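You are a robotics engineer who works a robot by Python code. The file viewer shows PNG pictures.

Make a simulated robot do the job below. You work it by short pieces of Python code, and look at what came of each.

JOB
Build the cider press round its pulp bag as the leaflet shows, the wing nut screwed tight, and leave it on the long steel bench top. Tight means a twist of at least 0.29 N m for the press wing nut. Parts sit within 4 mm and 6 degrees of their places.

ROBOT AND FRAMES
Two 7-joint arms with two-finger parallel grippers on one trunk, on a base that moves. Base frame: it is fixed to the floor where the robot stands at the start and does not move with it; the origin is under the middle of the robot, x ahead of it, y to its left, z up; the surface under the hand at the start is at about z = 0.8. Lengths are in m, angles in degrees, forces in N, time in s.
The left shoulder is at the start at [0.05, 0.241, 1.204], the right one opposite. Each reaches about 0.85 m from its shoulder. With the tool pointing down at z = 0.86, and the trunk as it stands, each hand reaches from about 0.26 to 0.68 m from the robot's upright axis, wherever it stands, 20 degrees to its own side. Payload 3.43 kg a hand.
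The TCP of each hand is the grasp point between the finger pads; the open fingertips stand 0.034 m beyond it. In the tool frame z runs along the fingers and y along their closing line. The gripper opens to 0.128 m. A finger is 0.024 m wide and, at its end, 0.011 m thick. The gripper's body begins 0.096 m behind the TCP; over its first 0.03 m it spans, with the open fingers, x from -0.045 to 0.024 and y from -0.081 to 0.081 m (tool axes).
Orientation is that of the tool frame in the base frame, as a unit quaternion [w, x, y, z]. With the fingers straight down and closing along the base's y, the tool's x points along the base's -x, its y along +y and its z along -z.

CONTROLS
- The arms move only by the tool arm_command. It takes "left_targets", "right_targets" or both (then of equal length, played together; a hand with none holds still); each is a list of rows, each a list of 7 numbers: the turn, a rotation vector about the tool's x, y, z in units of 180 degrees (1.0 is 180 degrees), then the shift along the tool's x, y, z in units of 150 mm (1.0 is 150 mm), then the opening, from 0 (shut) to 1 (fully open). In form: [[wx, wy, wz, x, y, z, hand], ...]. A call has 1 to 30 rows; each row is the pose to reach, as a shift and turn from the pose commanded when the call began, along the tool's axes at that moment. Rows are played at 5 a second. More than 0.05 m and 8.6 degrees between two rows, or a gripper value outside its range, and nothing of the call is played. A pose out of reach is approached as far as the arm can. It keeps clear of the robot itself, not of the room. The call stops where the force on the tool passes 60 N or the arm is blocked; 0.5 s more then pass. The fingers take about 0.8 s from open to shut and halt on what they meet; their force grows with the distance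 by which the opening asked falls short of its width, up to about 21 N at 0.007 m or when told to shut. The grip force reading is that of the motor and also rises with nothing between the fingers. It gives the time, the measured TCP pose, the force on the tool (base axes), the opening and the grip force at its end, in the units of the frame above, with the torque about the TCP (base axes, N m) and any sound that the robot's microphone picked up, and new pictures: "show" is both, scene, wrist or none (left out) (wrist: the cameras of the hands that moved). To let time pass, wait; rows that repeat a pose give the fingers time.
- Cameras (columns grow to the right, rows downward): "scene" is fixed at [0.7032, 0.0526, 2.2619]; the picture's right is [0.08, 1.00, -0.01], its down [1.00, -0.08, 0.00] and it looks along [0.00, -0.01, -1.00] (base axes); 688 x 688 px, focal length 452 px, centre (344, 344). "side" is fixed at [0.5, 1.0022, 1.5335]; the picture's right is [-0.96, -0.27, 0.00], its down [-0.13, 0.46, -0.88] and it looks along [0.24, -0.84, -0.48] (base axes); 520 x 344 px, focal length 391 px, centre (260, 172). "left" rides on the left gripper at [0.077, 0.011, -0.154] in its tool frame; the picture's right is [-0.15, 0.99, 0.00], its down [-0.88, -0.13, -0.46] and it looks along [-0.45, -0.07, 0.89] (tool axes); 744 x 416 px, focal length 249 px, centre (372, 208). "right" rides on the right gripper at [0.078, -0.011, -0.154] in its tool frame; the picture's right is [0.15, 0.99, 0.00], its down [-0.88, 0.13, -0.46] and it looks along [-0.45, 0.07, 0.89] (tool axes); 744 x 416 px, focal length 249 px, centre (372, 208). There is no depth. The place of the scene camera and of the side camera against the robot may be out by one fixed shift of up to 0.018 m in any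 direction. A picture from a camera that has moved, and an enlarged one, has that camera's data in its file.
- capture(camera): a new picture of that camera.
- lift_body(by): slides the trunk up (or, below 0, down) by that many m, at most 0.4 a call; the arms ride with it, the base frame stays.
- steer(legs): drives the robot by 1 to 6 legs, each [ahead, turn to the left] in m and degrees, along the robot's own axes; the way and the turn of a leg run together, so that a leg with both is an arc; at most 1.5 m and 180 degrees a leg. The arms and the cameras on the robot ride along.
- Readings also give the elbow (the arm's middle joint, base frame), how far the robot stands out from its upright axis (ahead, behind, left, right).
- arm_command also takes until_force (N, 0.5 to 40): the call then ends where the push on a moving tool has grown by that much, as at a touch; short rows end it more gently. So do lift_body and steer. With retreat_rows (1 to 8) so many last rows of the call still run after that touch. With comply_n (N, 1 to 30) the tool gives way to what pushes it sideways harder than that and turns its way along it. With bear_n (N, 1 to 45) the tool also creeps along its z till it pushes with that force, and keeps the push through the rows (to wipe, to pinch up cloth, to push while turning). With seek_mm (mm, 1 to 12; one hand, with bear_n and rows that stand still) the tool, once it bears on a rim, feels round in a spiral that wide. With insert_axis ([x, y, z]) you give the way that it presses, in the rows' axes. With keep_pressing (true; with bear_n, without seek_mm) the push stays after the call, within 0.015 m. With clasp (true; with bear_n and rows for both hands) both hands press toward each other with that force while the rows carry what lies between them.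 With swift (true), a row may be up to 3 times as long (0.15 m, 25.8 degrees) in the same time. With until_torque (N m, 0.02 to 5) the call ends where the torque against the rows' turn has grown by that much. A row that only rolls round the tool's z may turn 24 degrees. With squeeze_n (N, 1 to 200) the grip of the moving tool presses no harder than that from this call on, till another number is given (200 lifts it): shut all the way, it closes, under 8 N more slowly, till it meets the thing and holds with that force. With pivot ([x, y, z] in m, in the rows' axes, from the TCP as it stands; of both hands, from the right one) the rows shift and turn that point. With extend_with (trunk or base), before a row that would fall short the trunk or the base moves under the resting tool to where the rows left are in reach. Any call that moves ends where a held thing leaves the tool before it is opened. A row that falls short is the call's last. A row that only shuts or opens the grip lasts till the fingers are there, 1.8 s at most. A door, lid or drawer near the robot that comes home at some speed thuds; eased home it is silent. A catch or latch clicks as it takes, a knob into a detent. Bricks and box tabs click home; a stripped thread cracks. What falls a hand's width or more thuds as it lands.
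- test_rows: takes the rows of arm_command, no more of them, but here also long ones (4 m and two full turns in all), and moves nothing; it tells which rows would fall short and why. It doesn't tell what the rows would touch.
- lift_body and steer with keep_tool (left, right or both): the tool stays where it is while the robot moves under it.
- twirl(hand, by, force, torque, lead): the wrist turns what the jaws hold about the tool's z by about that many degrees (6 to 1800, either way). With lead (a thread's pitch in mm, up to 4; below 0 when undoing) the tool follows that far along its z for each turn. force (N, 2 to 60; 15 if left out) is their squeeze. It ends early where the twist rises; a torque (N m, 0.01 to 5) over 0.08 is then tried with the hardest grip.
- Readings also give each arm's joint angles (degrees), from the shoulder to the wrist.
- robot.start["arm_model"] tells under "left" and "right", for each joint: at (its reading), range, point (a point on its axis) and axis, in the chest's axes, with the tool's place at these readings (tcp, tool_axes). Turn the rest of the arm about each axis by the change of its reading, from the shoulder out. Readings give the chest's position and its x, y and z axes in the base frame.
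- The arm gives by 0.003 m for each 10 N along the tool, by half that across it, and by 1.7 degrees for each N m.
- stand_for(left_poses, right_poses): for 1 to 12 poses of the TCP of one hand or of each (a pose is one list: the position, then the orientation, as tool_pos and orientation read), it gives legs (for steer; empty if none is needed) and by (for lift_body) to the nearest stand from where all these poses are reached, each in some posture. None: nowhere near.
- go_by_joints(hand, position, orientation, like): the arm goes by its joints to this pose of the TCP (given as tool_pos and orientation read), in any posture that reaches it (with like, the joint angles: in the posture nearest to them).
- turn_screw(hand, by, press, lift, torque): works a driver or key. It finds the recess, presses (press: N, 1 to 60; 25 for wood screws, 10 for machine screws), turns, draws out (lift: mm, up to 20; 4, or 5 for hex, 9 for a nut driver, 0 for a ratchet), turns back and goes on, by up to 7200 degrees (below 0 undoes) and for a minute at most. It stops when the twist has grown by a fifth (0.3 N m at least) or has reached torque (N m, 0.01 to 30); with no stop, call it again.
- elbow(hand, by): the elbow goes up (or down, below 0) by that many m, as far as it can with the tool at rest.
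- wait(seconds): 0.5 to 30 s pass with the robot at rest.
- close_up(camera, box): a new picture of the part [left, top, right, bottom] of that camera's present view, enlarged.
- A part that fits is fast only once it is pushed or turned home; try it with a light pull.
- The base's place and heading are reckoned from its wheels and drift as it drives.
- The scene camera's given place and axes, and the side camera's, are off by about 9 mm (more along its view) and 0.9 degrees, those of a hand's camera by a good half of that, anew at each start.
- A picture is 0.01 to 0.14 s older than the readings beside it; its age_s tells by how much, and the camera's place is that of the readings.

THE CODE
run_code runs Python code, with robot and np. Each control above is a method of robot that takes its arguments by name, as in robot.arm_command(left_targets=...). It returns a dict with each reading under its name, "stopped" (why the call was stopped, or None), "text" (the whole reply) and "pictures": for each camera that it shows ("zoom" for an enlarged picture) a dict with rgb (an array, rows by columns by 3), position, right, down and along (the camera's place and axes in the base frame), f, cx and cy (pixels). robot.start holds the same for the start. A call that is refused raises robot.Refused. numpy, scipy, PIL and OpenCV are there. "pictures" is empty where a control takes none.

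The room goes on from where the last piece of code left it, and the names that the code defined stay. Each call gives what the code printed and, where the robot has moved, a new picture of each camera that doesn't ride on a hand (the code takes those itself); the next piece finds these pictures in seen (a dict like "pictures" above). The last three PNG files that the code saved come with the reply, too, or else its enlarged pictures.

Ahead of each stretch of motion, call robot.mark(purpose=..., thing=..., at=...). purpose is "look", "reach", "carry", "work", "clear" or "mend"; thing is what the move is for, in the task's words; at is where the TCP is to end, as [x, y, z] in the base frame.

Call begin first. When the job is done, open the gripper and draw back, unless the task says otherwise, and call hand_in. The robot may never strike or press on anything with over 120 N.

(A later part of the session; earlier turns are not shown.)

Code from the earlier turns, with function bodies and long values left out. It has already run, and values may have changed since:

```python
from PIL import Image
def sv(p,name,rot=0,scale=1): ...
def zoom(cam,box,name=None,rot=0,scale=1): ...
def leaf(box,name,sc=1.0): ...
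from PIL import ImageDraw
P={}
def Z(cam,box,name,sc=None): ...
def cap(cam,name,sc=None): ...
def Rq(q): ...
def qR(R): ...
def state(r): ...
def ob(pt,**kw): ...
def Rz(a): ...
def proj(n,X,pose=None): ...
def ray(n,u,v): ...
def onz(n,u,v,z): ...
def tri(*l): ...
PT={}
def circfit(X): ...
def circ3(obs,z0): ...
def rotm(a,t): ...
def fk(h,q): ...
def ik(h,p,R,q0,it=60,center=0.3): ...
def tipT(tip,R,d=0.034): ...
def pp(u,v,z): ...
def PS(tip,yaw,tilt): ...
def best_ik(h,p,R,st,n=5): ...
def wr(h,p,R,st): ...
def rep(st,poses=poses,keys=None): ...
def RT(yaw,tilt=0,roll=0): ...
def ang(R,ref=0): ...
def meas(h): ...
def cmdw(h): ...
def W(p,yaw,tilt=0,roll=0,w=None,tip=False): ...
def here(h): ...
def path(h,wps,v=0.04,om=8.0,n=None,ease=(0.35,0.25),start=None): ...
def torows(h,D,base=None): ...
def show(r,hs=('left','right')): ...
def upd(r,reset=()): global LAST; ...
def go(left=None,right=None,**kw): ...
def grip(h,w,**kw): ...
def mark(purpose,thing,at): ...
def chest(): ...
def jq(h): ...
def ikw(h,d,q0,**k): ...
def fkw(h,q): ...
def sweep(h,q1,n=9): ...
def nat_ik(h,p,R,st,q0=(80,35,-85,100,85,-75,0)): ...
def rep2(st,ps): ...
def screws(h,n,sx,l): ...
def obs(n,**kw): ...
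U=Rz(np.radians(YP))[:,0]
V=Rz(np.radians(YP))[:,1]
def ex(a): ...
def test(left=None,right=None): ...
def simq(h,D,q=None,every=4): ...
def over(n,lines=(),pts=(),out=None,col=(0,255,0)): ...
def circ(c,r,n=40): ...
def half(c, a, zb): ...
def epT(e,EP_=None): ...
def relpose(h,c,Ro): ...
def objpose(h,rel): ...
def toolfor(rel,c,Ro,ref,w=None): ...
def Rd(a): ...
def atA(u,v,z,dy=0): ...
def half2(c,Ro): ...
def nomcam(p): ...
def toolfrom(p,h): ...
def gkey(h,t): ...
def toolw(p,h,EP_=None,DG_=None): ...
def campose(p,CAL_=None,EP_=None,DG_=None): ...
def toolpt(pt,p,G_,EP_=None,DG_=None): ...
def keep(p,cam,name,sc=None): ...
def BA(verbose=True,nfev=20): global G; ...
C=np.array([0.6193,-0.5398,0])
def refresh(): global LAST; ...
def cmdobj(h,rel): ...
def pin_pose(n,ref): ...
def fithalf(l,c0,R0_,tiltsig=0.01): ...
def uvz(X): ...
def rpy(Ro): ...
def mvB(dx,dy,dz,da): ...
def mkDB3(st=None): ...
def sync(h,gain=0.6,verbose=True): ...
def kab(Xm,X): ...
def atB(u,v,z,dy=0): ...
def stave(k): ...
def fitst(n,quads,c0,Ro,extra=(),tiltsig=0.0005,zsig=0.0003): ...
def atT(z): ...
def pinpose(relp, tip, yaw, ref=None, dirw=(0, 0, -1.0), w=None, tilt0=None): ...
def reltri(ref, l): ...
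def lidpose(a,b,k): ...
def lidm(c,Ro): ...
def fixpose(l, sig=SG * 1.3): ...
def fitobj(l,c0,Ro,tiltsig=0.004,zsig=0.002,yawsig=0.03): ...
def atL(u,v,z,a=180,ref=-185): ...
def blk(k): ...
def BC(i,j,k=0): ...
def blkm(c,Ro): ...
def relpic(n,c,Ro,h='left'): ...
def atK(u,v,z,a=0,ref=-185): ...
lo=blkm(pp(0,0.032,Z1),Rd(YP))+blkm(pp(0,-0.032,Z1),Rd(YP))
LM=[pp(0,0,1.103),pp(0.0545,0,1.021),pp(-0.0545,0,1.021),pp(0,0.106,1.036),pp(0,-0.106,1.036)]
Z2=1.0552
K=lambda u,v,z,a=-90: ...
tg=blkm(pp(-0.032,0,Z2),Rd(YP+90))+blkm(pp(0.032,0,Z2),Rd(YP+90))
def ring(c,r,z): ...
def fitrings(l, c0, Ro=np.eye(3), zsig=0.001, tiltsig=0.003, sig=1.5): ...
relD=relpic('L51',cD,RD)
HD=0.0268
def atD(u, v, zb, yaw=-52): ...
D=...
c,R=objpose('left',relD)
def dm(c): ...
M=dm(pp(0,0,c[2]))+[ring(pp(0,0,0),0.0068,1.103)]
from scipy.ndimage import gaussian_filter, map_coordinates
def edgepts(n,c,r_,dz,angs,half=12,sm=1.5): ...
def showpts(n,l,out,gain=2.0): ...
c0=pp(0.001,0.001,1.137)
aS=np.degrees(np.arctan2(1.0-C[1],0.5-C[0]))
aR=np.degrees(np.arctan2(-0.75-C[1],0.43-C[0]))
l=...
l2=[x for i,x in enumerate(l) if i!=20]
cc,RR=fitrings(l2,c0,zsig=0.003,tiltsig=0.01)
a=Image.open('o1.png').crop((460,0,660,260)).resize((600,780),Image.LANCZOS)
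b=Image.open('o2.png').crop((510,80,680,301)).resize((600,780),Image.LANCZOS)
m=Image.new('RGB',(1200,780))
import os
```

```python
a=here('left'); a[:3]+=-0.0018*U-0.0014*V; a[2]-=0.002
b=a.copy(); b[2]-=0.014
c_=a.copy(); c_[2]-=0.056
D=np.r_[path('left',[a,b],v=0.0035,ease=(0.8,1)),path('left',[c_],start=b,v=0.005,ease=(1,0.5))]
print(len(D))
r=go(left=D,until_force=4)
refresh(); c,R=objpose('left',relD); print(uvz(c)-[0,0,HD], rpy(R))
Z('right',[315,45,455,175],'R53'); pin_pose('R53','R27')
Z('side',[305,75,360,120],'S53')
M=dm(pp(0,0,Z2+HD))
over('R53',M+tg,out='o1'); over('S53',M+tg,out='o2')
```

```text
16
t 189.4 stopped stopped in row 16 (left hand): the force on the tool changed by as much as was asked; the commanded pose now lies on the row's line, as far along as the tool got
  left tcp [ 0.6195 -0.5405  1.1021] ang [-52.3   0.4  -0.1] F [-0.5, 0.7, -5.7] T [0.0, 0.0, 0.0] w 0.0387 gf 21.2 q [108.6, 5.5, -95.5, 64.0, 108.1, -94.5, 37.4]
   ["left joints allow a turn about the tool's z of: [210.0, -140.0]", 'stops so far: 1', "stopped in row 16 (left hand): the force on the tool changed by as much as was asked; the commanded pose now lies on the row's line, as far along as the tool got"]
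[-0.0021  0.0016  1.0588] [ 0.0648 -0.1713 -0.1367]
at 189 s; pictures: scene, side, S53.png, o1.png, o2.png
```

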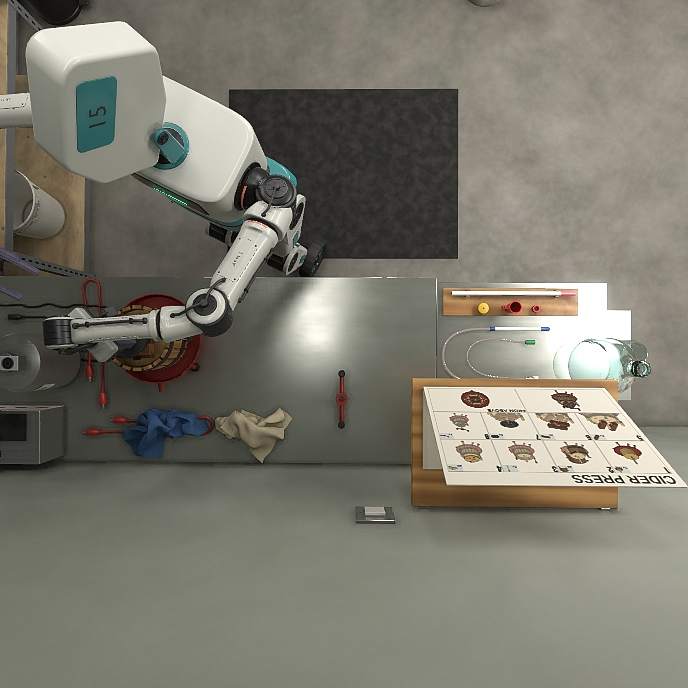

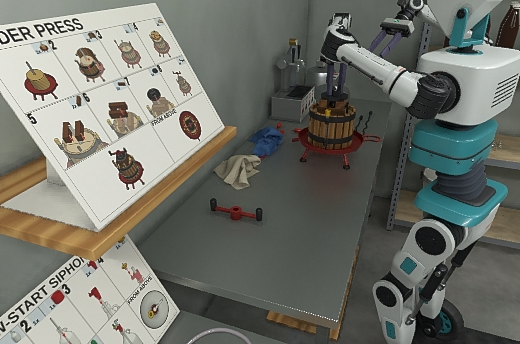

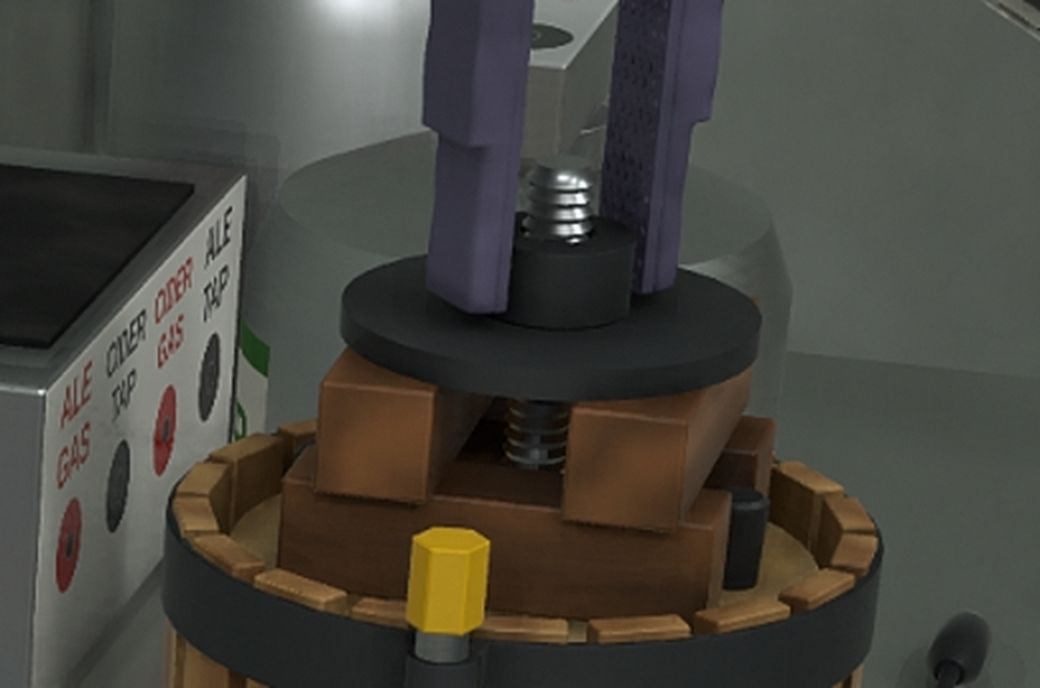

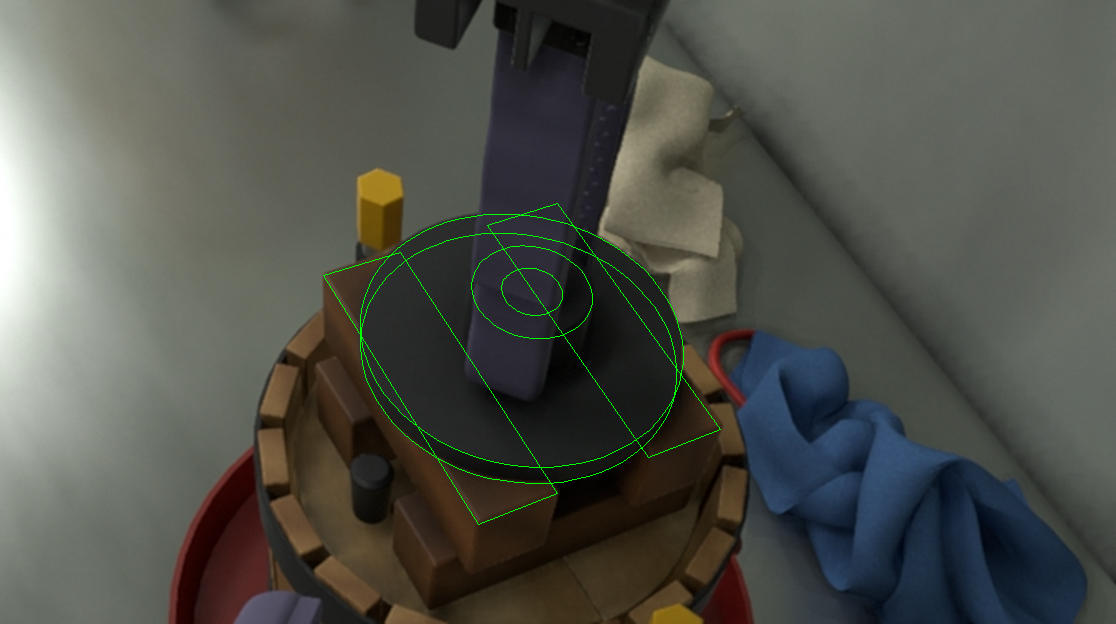

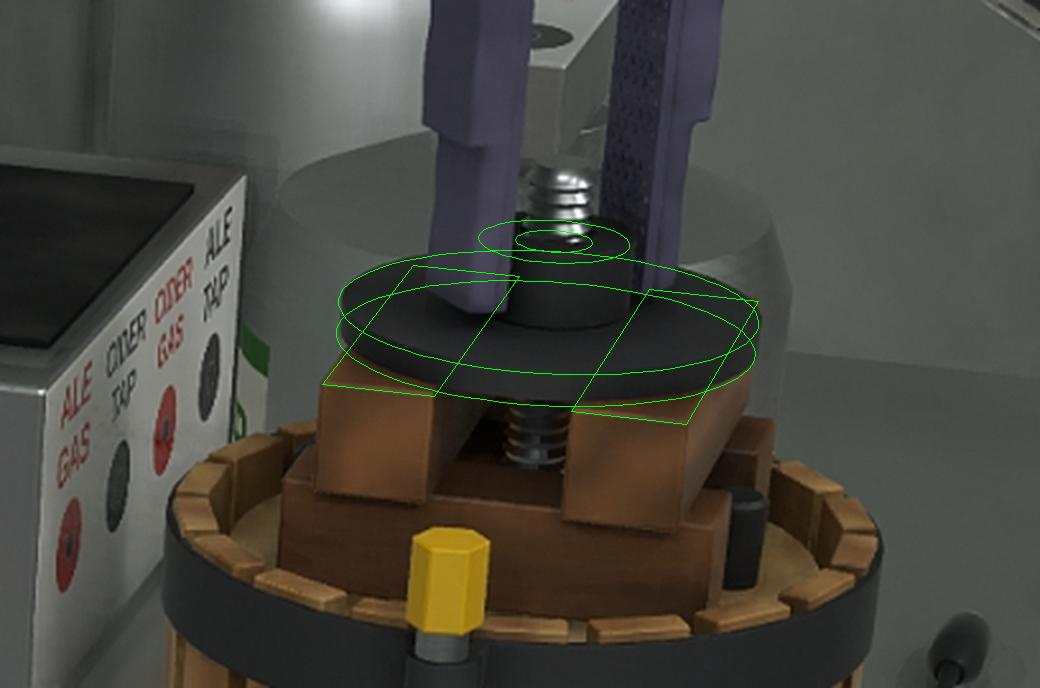

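```python
nc=np.array(PT['nut']); an=-4.7
Z('scene',[312,364,372,434],'sn')
def nm(c,a,HN=0.029):
    e=ex(a); L=[ring(c,0.019,c[2]),ring(c,0.00915,c[2]),ring(c,0.019,c[2]-HN)]
    for s in(-1,1):
        L+=[ring(c+s*0.0795*e,0.0072,c[2]+0.021),np.array([c+s*0.019*e,c+s*0.07*e])-[0,0,0.0127]]
    return L
over('sn',nm(nc,an),out='o1'); over('Sn',nm(nc,an),out='o2')
s0=here('left'); s0[6]=0.056/0.128
w1=s0.copy(); w1[2]+=0.056
w2=W(pp(0.07,0.14,1.155),-42,w=0.06)
w3=W((nc[0]-0.03,nc[1]-0.08,0.99),-12,w=0.064)
w4=W((nc[0],nc[1],0.85),an,w=0.064,tip=True)
D=path('left',[w1,w2,w3,w4],v=0.045,start=s0); print(len(D)); simq('left',D,every=2); test(left=D)
for d in D: print(np.round(uvz(d[:3])-[0,0,0.034],3),np.round(d[:2]-nc[:2],3))
```

```text
19
0 [ 0.62  -0.54   1.118] [109   5 -94  63 108 -96  37] 0.0 [ 0.6  -0.24  1.31]
2 [ 0.639 -0.51   1.158] [ 114    9  -94   63  111 -100   36] 0.0 [ 0.6  -0.22  1.33]
4 [ 0.686 -0.434  1.156] [ 115   23  -97   73  111 -100   37] 0.0 [ 0.62 -0.15  1.33]
6 [ 0.724 -0.353  1.148] [ 117   37  -99   81  110 -100   38] 0.0 [ 0.63 -0.07  1.33]
8 [ 0.754 -0.274  1.12 ] [ 115   50 -101   87  106 -100   38] 0.0 [ 0.63 -0.01  1.3 ]
10 [ 0.78  -0.198  1.081] [ 111   61 -100   90  100  -99   36] 0.0 [0.61 0.05 1.27]
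12 [ 0.804 -0.126  1.033] [103  71 -96  88  94 -96  32] 0.0 [0.59 0.09 1.24]
14 [ 0.828 -0.059  0.978] [ 92  76 -92  82  90 -90  27] 0.0 [0.58 0.11 1.21]
16 [ 0.846 -0.01   0.914] [ 79  77 -87  73  90 -81  21] 0.0 [0.57 0.11 1.19]
18 [0.853 0.009 0.884] [ 71  75 -82  68  90 -78  19] 0.0 [0.58 0.11 1.18]
every row is in reach
[ 0.    -0.001  1.084] [-0.234 -0.549]
[ 0.    -0.001  1.115] [-0.234 -0.549]
[0.017 0.031 1.124] [-0.214 -0.519]
[0.038 0.071 1.123] [-0.19  -0.481]
[0.058 0.111 1.122] [-0.168 -0.442]
[0.075 0.152 1.12 ] [-0.147 -0.402]
[0.089 0.194 1.114] [-0.13  -0.362]
[0.101 0.236 1.102] [-0.114 -0.322]
[0.113 0.276 1.086] [-0.099 -0.282]
[0.123 0.316 1.068] [-0.086 -0.244]
[0.133 0.354 1.047] [-0.073 -0.206]
[0.142 0.392 1.024] [-0.061 -0.17 ]
[0.151 0.428 0.999] [-0.049 -0.134]
[0.16  0.463 0.972] [-0.037 -0.1  ]
[0.169 0.496 0.944] [-0.025 -0.067]
[0.177 0.525 0.911] [-0.015 -0.039]
[0.183 0.547 0.88 ] [-0.007 -0.018]
[0.187 0.56  0.859] [-0.002 -0.006]
[0.189 0.566 0.85 ] [0. 0.]
at 189 s; pictures: scene, side, sn.png, o1.png, o2.png
```

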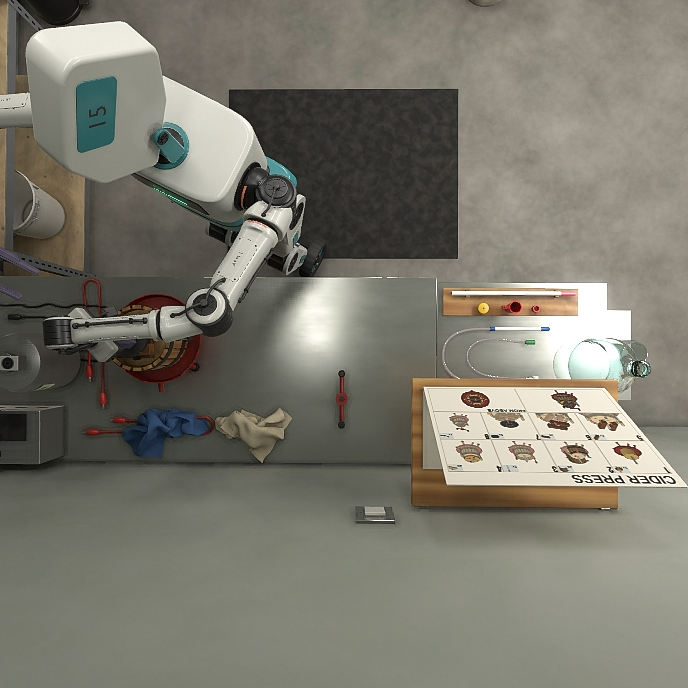

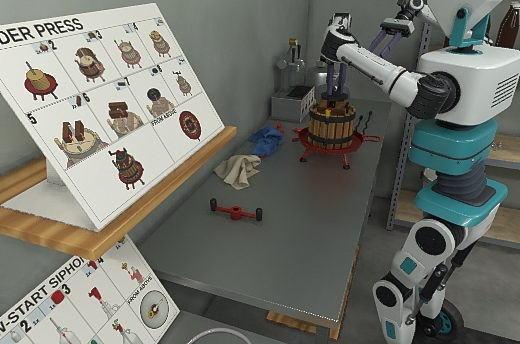

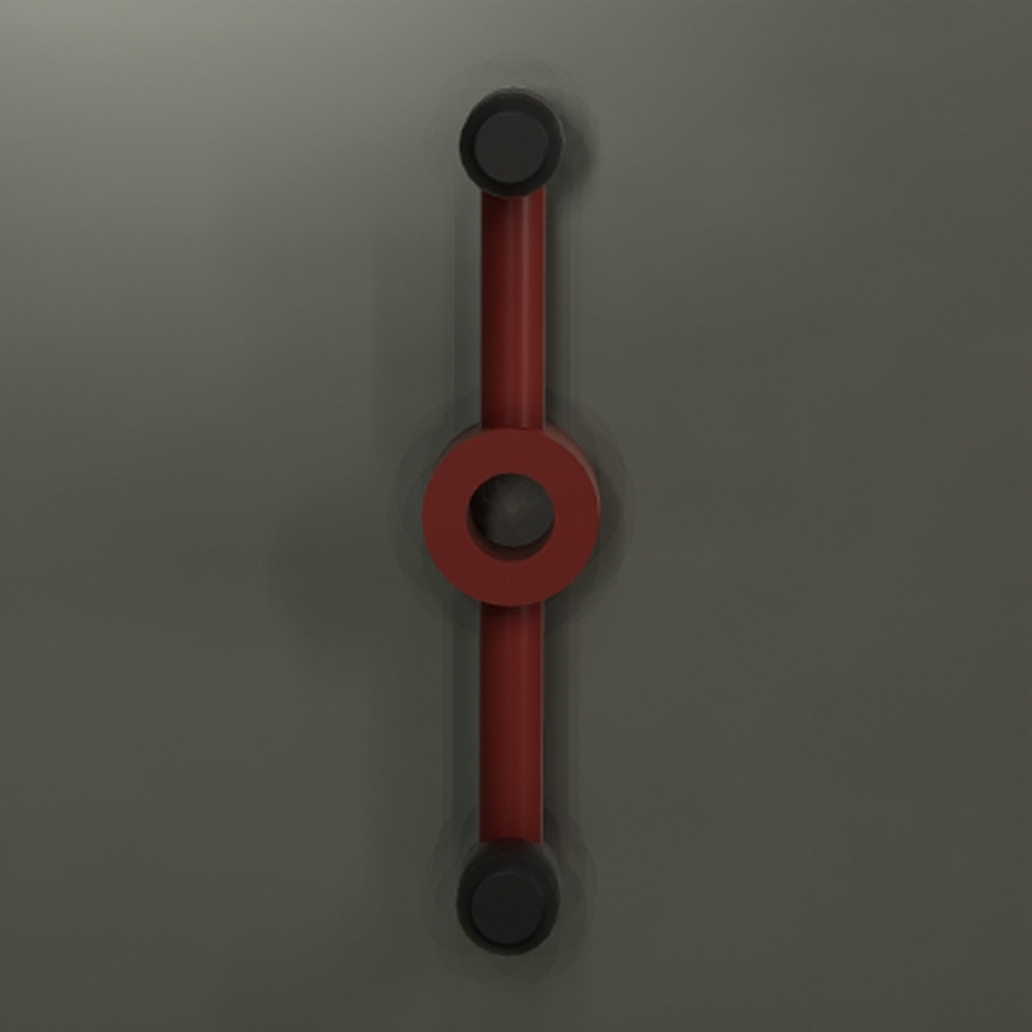

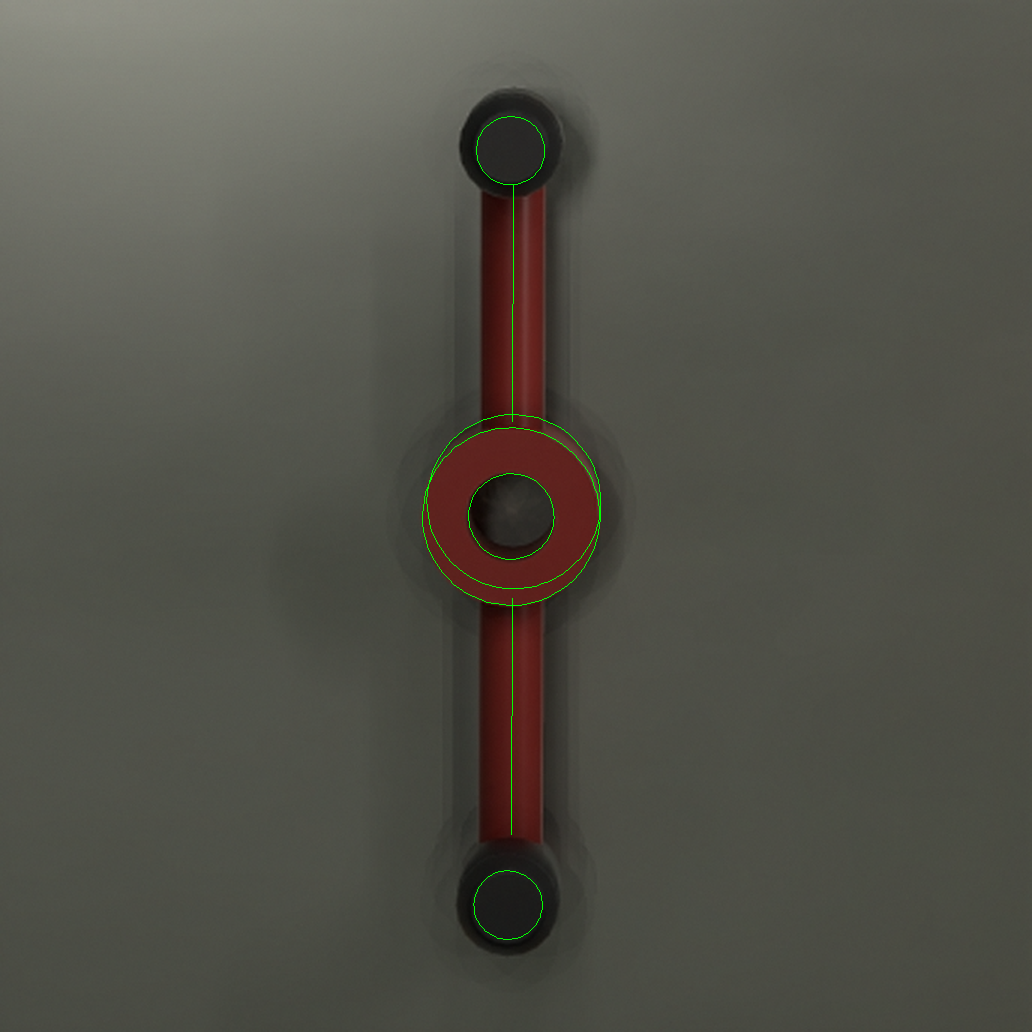

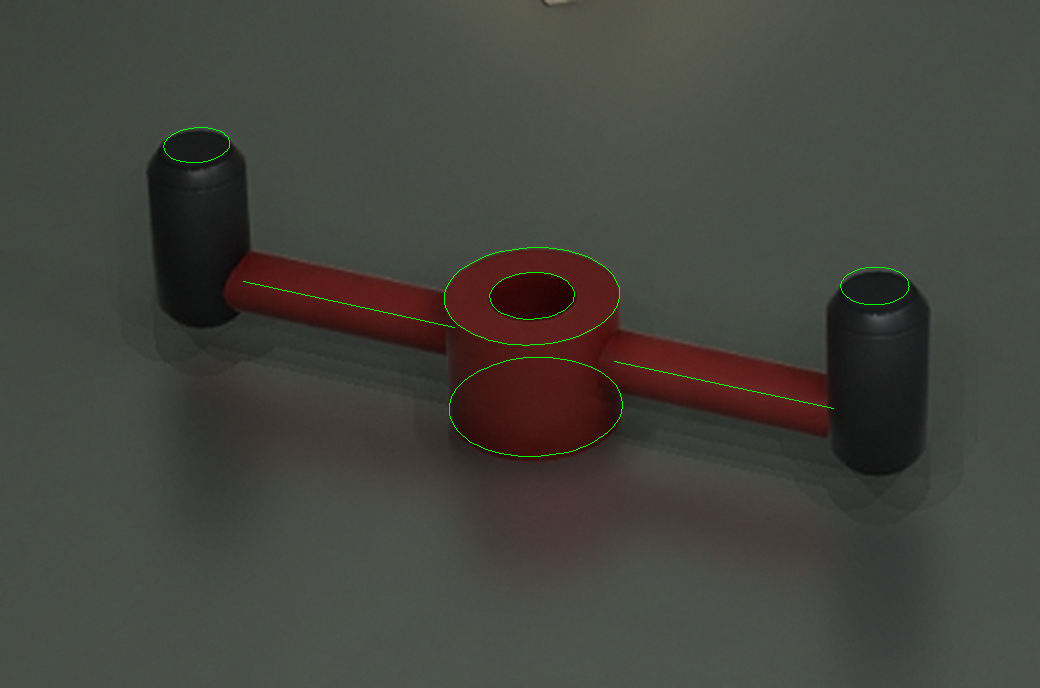

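```python
a=here('left'); a[2]-=0.0013
b=a.copy(); b[6]=0.056/0.128
mark('clear','pressure disc',a[:3]+[0,0,0.058])
r=go(left=[a,b])
w1=here('left'); w1[2]+=0.058
D=path('left',[w1,w2,w3,w4],v=0.045)
mark('reach','wing nut',(nc[0],nc[1],0.842))
r=go(left=D); sync('left')
Z('right',[315,45,455,175],'R54'); pin_pose('R54','R27')
Z('side',[305,75,360,120],'S54')
Z('left',[250,10,490,250],'L54')
over('R54',M+tg,out='o1'); over('S54',M+tg,out='o2'); over('L54',nm(nc,an),out='o3')
```

```text
t 190.5 stopped None
  left tcp [ 0.6181 -0.5412  1.1042] ang [-52.3   0.4  -0.1] F [-0.4, -0.2, 0.0] T [0.01, 0.0, -0.04] w 0.0556 gf 0.1 q [108.5, 5.5, -95.5, 64.2, 108.0, -94.4, 37.6]
   ["left joints allow a turn about the tool's z of: [210.0, -140.0]", 'stops so far: 1']
t 195.3 stopped None
  left tcp [0.8557 0.0078 0.8866] ang [-4.5  0.1 -0.2] F [-0.8, -0.2, 0.5] T [0.0, 0.0, -0.04] w 0.0637 gf 0.1 q [90.1, 74.3, -108.7, 66.9, 97.7, -72.7, 18.2]
   ["left joints allow a turn about the tool's z of: [190.0, -150.0]", 'stops so far: 1']
sync left [ 1.1 -0.3  2. ] [-0.27 -0.23  0.1 ]
at 195 s; pictures: scene, side, o1.png, o2.png, o3.png
```

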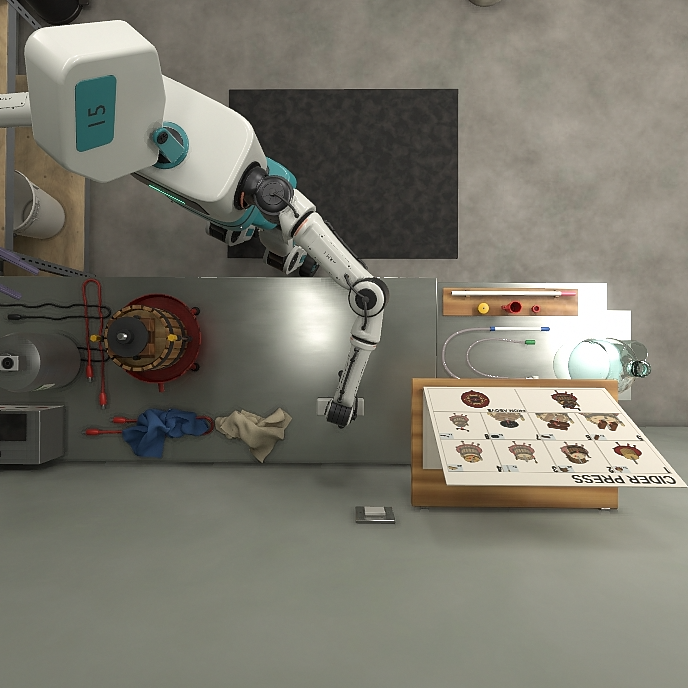

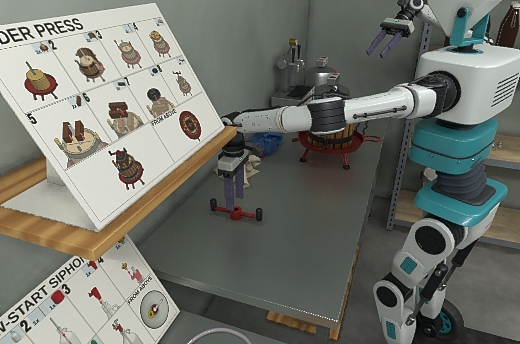

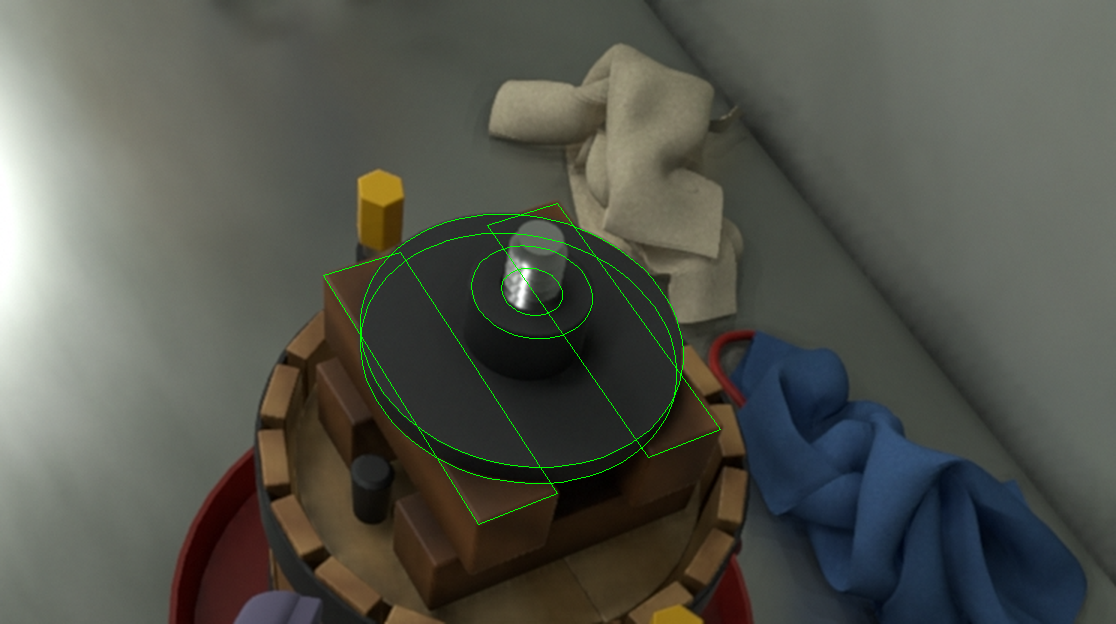

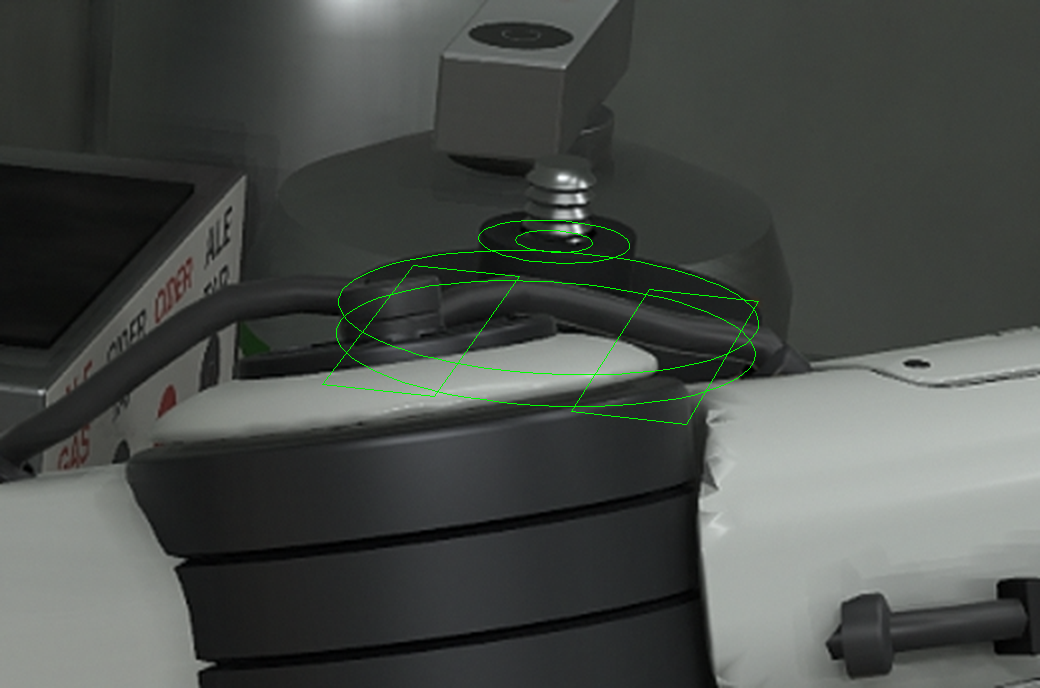

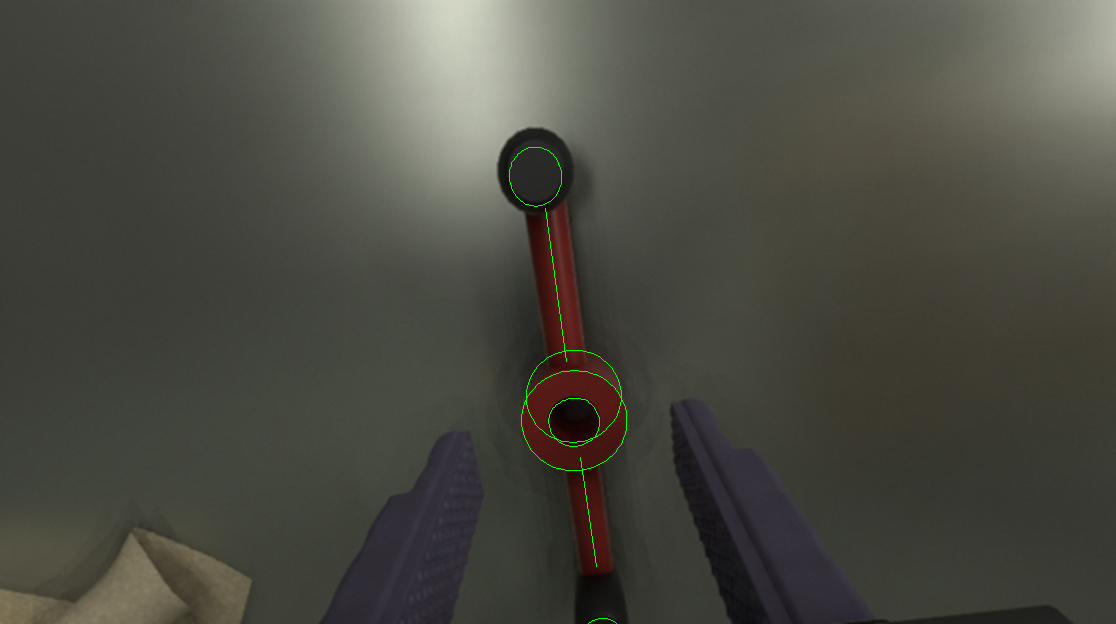

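```python
D=path('left',[W((nc[0]-0.0008,nc[1]+0.0003,0.8065),an,0,w=0.052,tip=True)],v=0.02)
r=go(left=D)
if not r['stopped']: r=grip('left',0)
refresh(); Z('left',[250,10,490,250],'L55'); over('L55',nm(nc,an),out='o1')
Z('left',[335,135,415,215],'L55b')
Z('side',[200,185,270,230],'S55')
```

```text
t 196.7 stopped None
  left tcp [0.8532 0.0063 0.8405] ang [-4.5 -0.  -0.1] F [0.1, 0.2, 0.3] T [0.03, 0.03, 0.0] w 0.0518 gf 0.0 q [83.3, 71.7, -109.0, 63.6, 100.0, -66.3, 17.0]
   ["left joints allow a turn about the tool's z of: [190.0, -150.0]", 'stops so far: 1']
t 197.7 stopped None
  left tcp [0.8533 0.0065 0.8403] ang [-5.  -0.1 -0.2] F [-0.1, -0.4, -0.2] T [-0.05, -0.02, 0.01] w 0.0359 gf 20.5 q [83.2, 71.7, -108.9, 63.5, 100.1, -66.3, 16.4]
   ["left joints allow a turn about the tool's z of: [190.0, -150.0]", 'stops so far: 1']
at 198 s; pictures: scene, side, o1.png, L55b.png, S55.png
```

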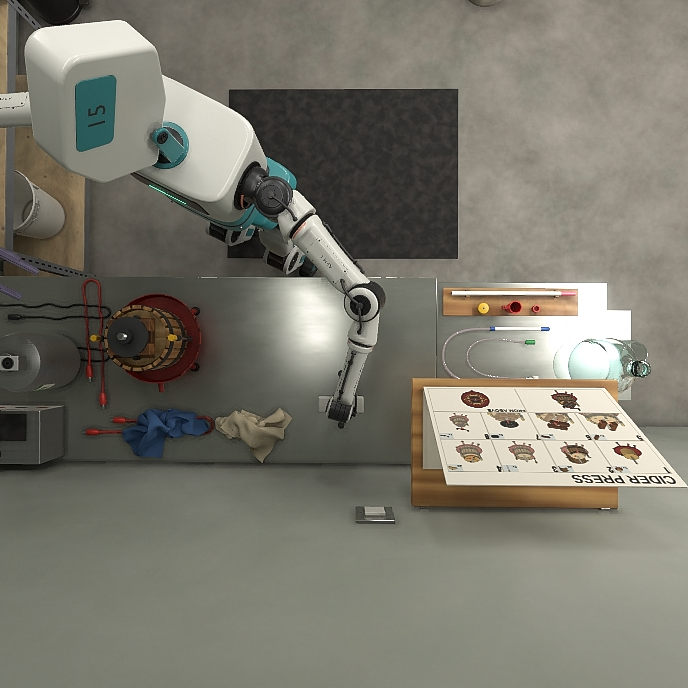

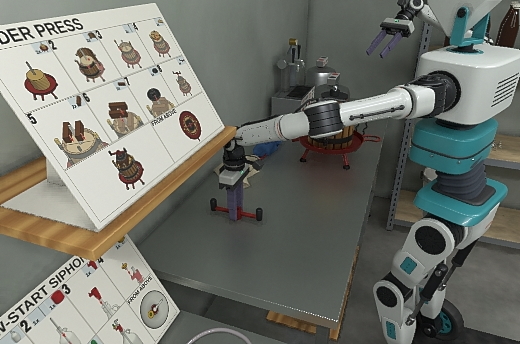

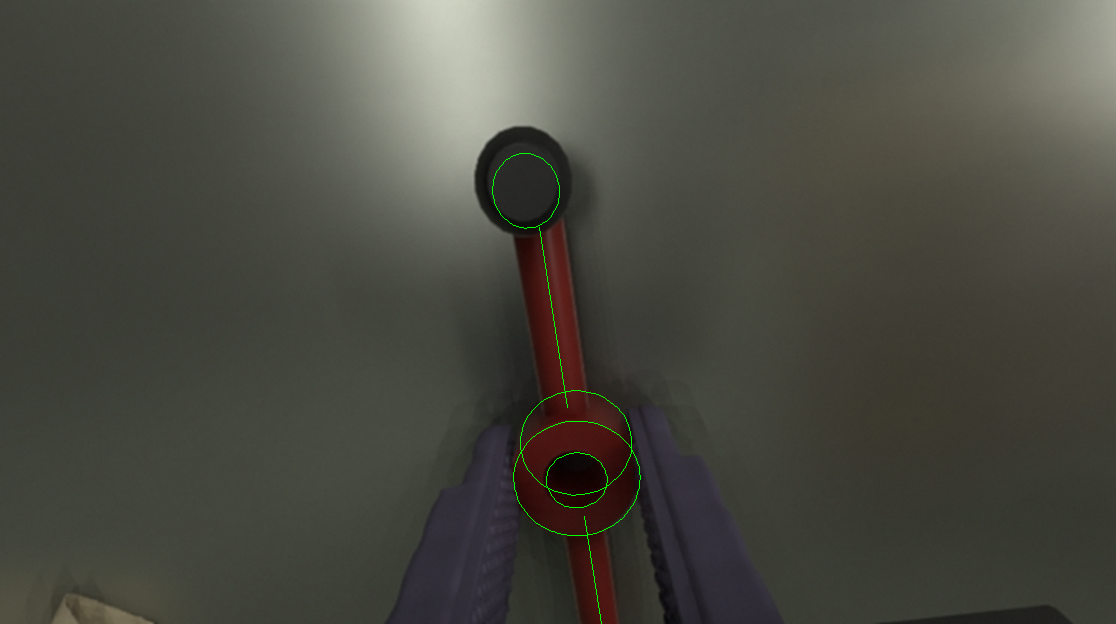

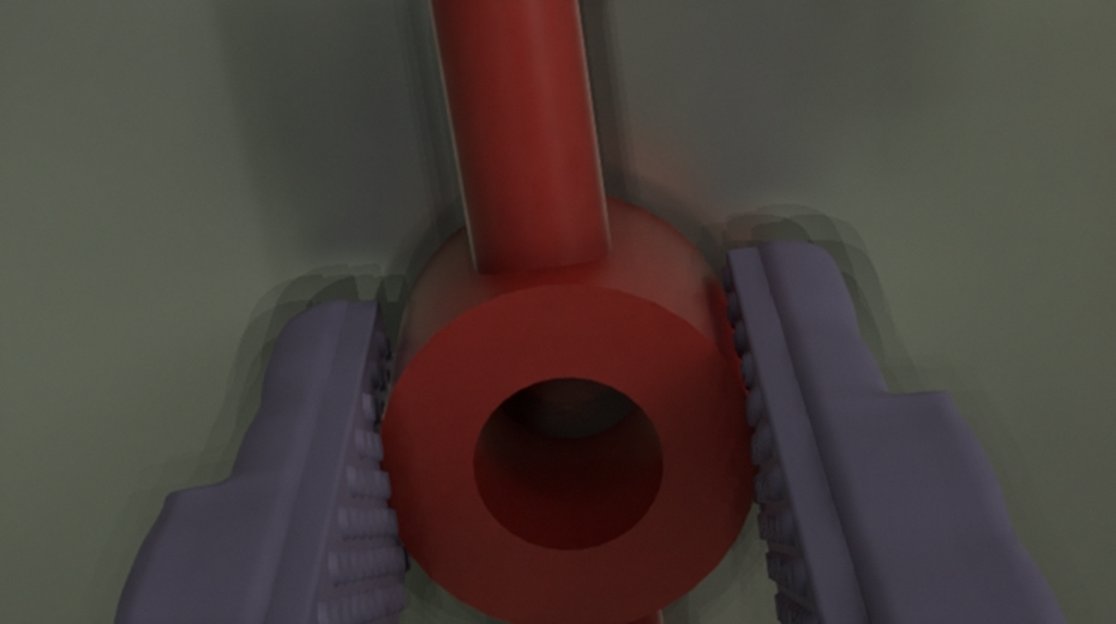

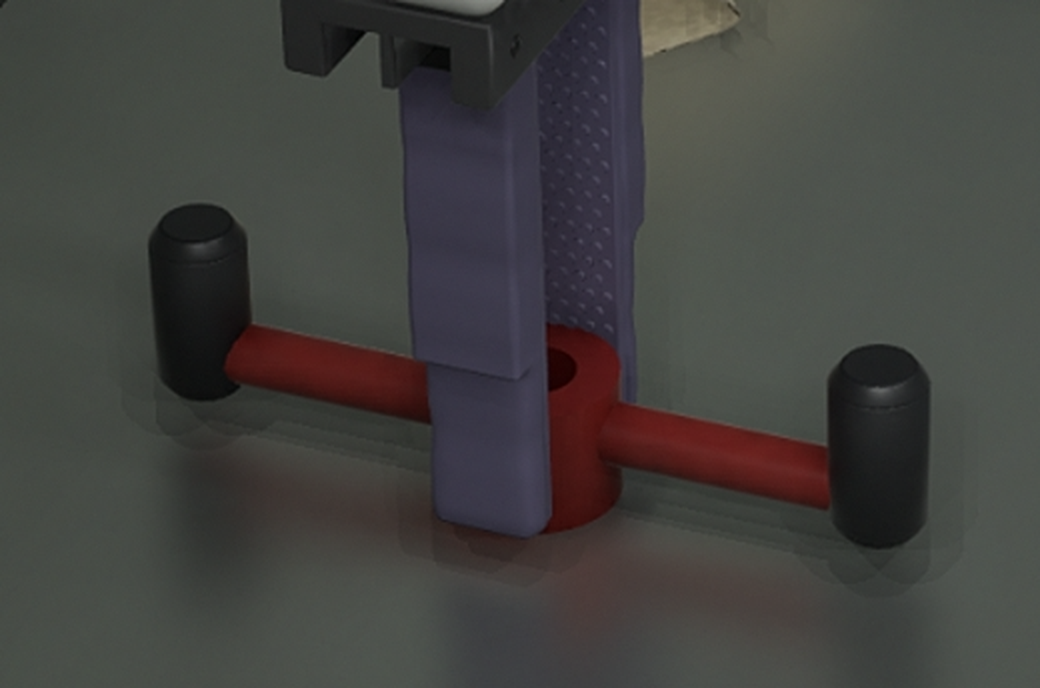

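```python
P['L55b']['S']=P['L55']['S']
lN=edgepts('L55b',nc,0.00915,0,np.arange(0,360,30),half=14)+edgepts('L55b',nc,0.019,0,[130,150,200,220,240,-50,-40,40,50],half=14)
showpts('L55b',lN,'o1')
cN,RN=fitrings(lN,nc,zsig=0.0007,tiltsig=0.002,sig=3)
relN=relpic('L55b',cN,Rd(an)); print(cN,relN)
HN=0.029
def atN(u,v,zb,yaw): return toolfor(relN,pp(u,v,zb+HN),Rd(yaw),yaw,w=0)
h0=here('left'); w1=h0.copy(); w1[2]+=0.06
YS=70
D=path('left',[w1,atN(0.16,0.42,0.99,12),atN(0.10,0.20,1.11,44),atN(0.02,0.04,1.13,66),atN(0,0,1.119,YS),atN(0,0,1.110,YS)],v=0.04)
print(len(D)); simq('left',D,every=3); test(left=D)
for d in D:
    R=RT(*d[3:6]); c=d[:3]+R@relN[0]; e=R@relN[1]@[0.09,0,0]; print(np.round(uvz(c)-[0,0,HN],3),np.round(uvz(c+e)[:2],3),np.round(uvz(c-e)[:2],3),round(d[3]))
```

```text
res [ 2.4  2.7  3.3  3.6  3.7  3.4  3.4  3.   2.5  2.4  1.8  1.9  0.3 -0.1  0.3  0.2  1.6 -1.1  8.1 -0.6 -0.3] shift [-1.  -0.6  1.4] [-0.01 -0.03]
[0.8523 0.008  0.8304] (array([-0.0002, -0.0002,  0.0108]), array([[-1.    ,  0.0055, -0.0035],
       [ 0.0055,  1.    , -0.0048],
       [ 0.0034, -0.0049, -1.    ]]))
22
0 [0.853 0.009 0.854] [ 77  74 -97  65  95 -71  18] 0.0 [0.58 0.1  1.19]
3 [ 0.846 -0.017  0.95 ] [ 80  77 -82  74  88 -87  27] 0.0 [0.57 0.11 1.2 ]
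6 [ 0.82  -0.11   1.014] [ 90  71 -83  84  89 -96  53] 0.0 [0.59 0.09 1.21]
9 [ 0.791 -0.202  1.078] [ 105   60  -92   87   97 -101   79] 0.0 [0.62 0.04 1.26]
12 [ 0.757 -0.297  1.133] [ 115   45  -99   82  106 -101  105] 0.0 [ 0.63 -0.03  1.31]
15 [ 0.708 -0.398  1.159] [ 118   29 -101   75  112  -99  129] 0.0 [ 0.62 -0.11  1.34]
18 [ 0.646 -0.496  1.17 ] [ 119   11 -101   65  117  -98  149] 0.0 [ 0.6  -0.2   1.36]
21 [ 0.619 -0.54   1.15 ] [ 116    3 -101   59  116  -96  156] 0.0 [ 0.58 -0.24  1.35]
every row is in reach
[0.188 0.566 0.814] [0.278 0.566] [0.098 0.565] -5
[0.188 0.566 0.841] [0.278 0.566] [0.098 0.565] -5
[0.187 0.562 0.879] [0.277 0.563] [0.097 0.561] -4
[0.183 0.539 0.91 ] [0.273 0.544] [0.094 0.535] -2
[0.178 0.51  0.934] [0.267 0.52 ] [0.088 0.5  ] 1
[0.172 0.478 0.954] [0.26  0.493] [0.083 0.462] 5
[0.165 0.445 0.974] [0.253 0.466] [0.078 0.424] 9
[0.158 0.413 0.995] [0.244 0.44 ] [0.073 0.386] 13
[0.151 0.382 1.017] [0.235 0.415] [0.068 0.349] 17
[0.144 0.351 1.038] [0.225 0.39 ] [0.063 0.311] 21
[0.136 0.319 1.058] [0.213 0.365] [0.059 0.273] 26
[0.127 0.286 1.077] [0.2   0.339] [0.055 0.234] 31
[0.118 0.253 1.093] [0.186 0.312] [0.05  0.194] 36
[0.106 0.218 1.106] [0.169 0.283] [0.044 0.153] 41
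[0.093 0.183 1.113] [0.15  0.253] [0.037 0.113] 46
[0.077 0.148 1.12 ] [0.127 0.223] [0.027 0.073] 51
[0.06  0.114 1.125] [0.103 0.193] [0.016 0.035] 56
[0.041 0.08  1.128] [0.078 0.162] [ 0.004 -0.002] 61
[0.023 0.046 1.13 ] [0.054 0.131] [-0.008 -0.038] 65
[0.009 0.017 1.128] [0.035 0.103] [-0.018 -0.069] 68
[0.   0.   1.12] [0.024 0.087] [-0.024 -0.087] 70
[0.   0.   1.11] [0.024 0.087] [-0.024 -0.087] 70
at 198 s; pictures: scene, side, o1.png
```

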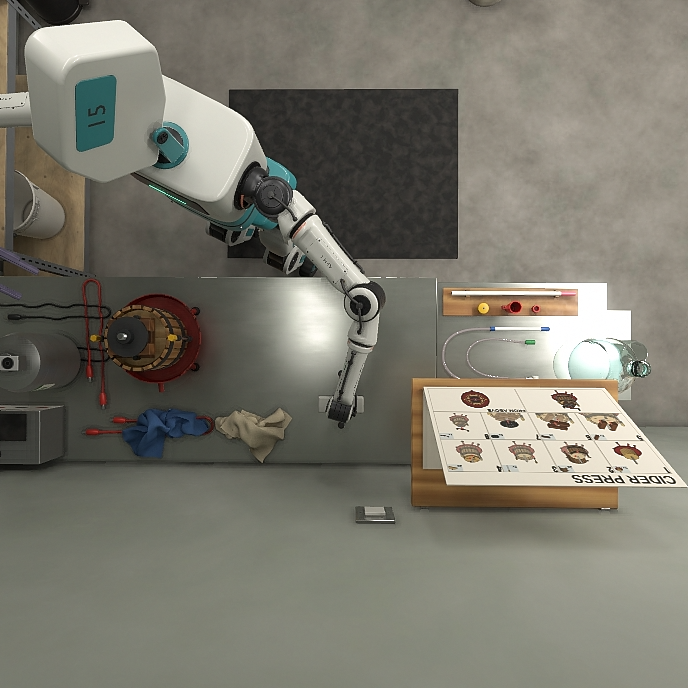

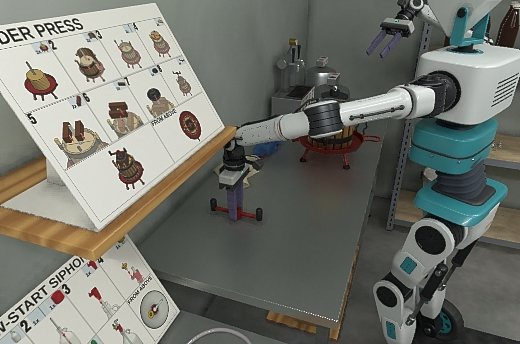

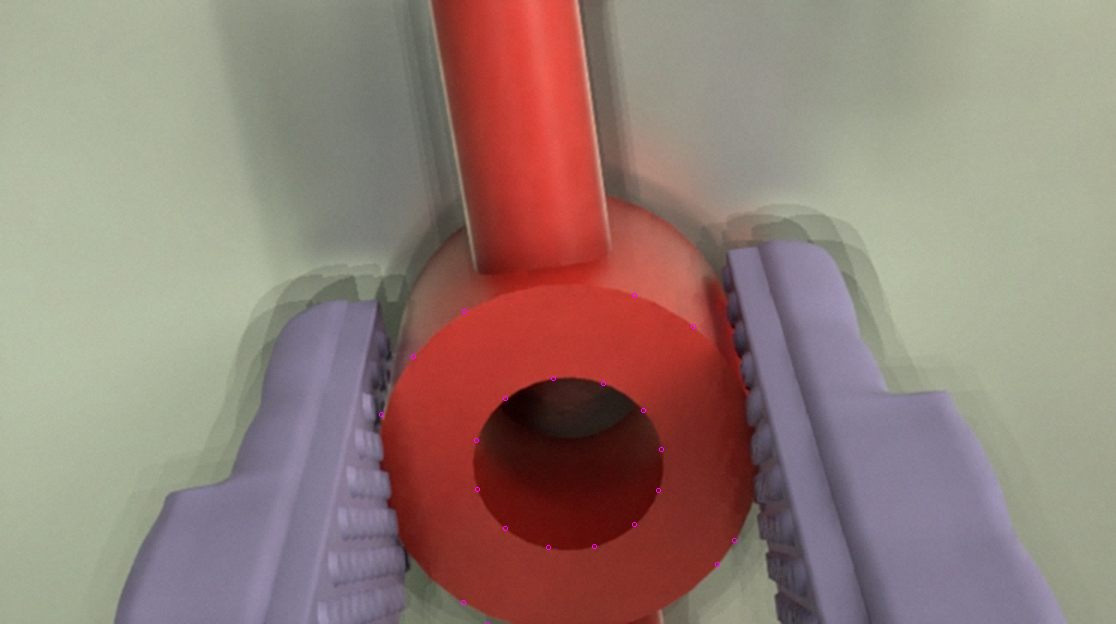

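```python
relN=(np.array([0,0,0.0115]),RT(an).T@Rd(an))
D=path('left',[w1,atN(0.16,0.42,0.99,12),atN(0.10,0.20,1.11,44),atN(0.02,0.04,1.13,66),atN(0,0,1.119,YS),atN(0,0,1.110,YS)],v=0.04)
mark('carry','wing nut',atN(0,0,1.099,YS))
r=go(left=D); sync('left')
Z('right',[315,45,455,175],'R56'); pin_pose('R56','R27')
Z('side',[312,68,358,103],'S56')
Z('left',[240,20,500,260],'L56')
c,R=objpose('left',relN); print(uvz(c), rpy(R))
MN=nm(pp(0,0,c[2]),YS)+[ring(pp(0,0,0),0.0068,1.103)]
over('R56',MN,out='o1'); over('S56',MN,out='o2'); over('L56',nm(c,YS)+M+tg,pts=LM,out='o3')
```

```text
t 202.7 stopped None
  left tcp [ 0.6184 -0.5402  1.1491] ang [70.  -0.1  0.2] F [0.0, -0.7, -3.5] T [-0.01, -0.02, 0.0] w 0.0359 gf 21.2 q [115.3, 3.1, -99.1, 58.4, 115.6, -96.9, 156.1]
   ["left joints allow a turn about the tool's z of: [330.0, -20.0]", 'stops so far: 1']
sync left [-2.4 -1.2 -1.7] [-0.07  0.16 -0.16]
[-0.0024 -0.0014  1.1373] [69.8437  0.1228  0.1309]
at 203 s; pictures: scene, side, o1.png, o2.png, o3.png
```

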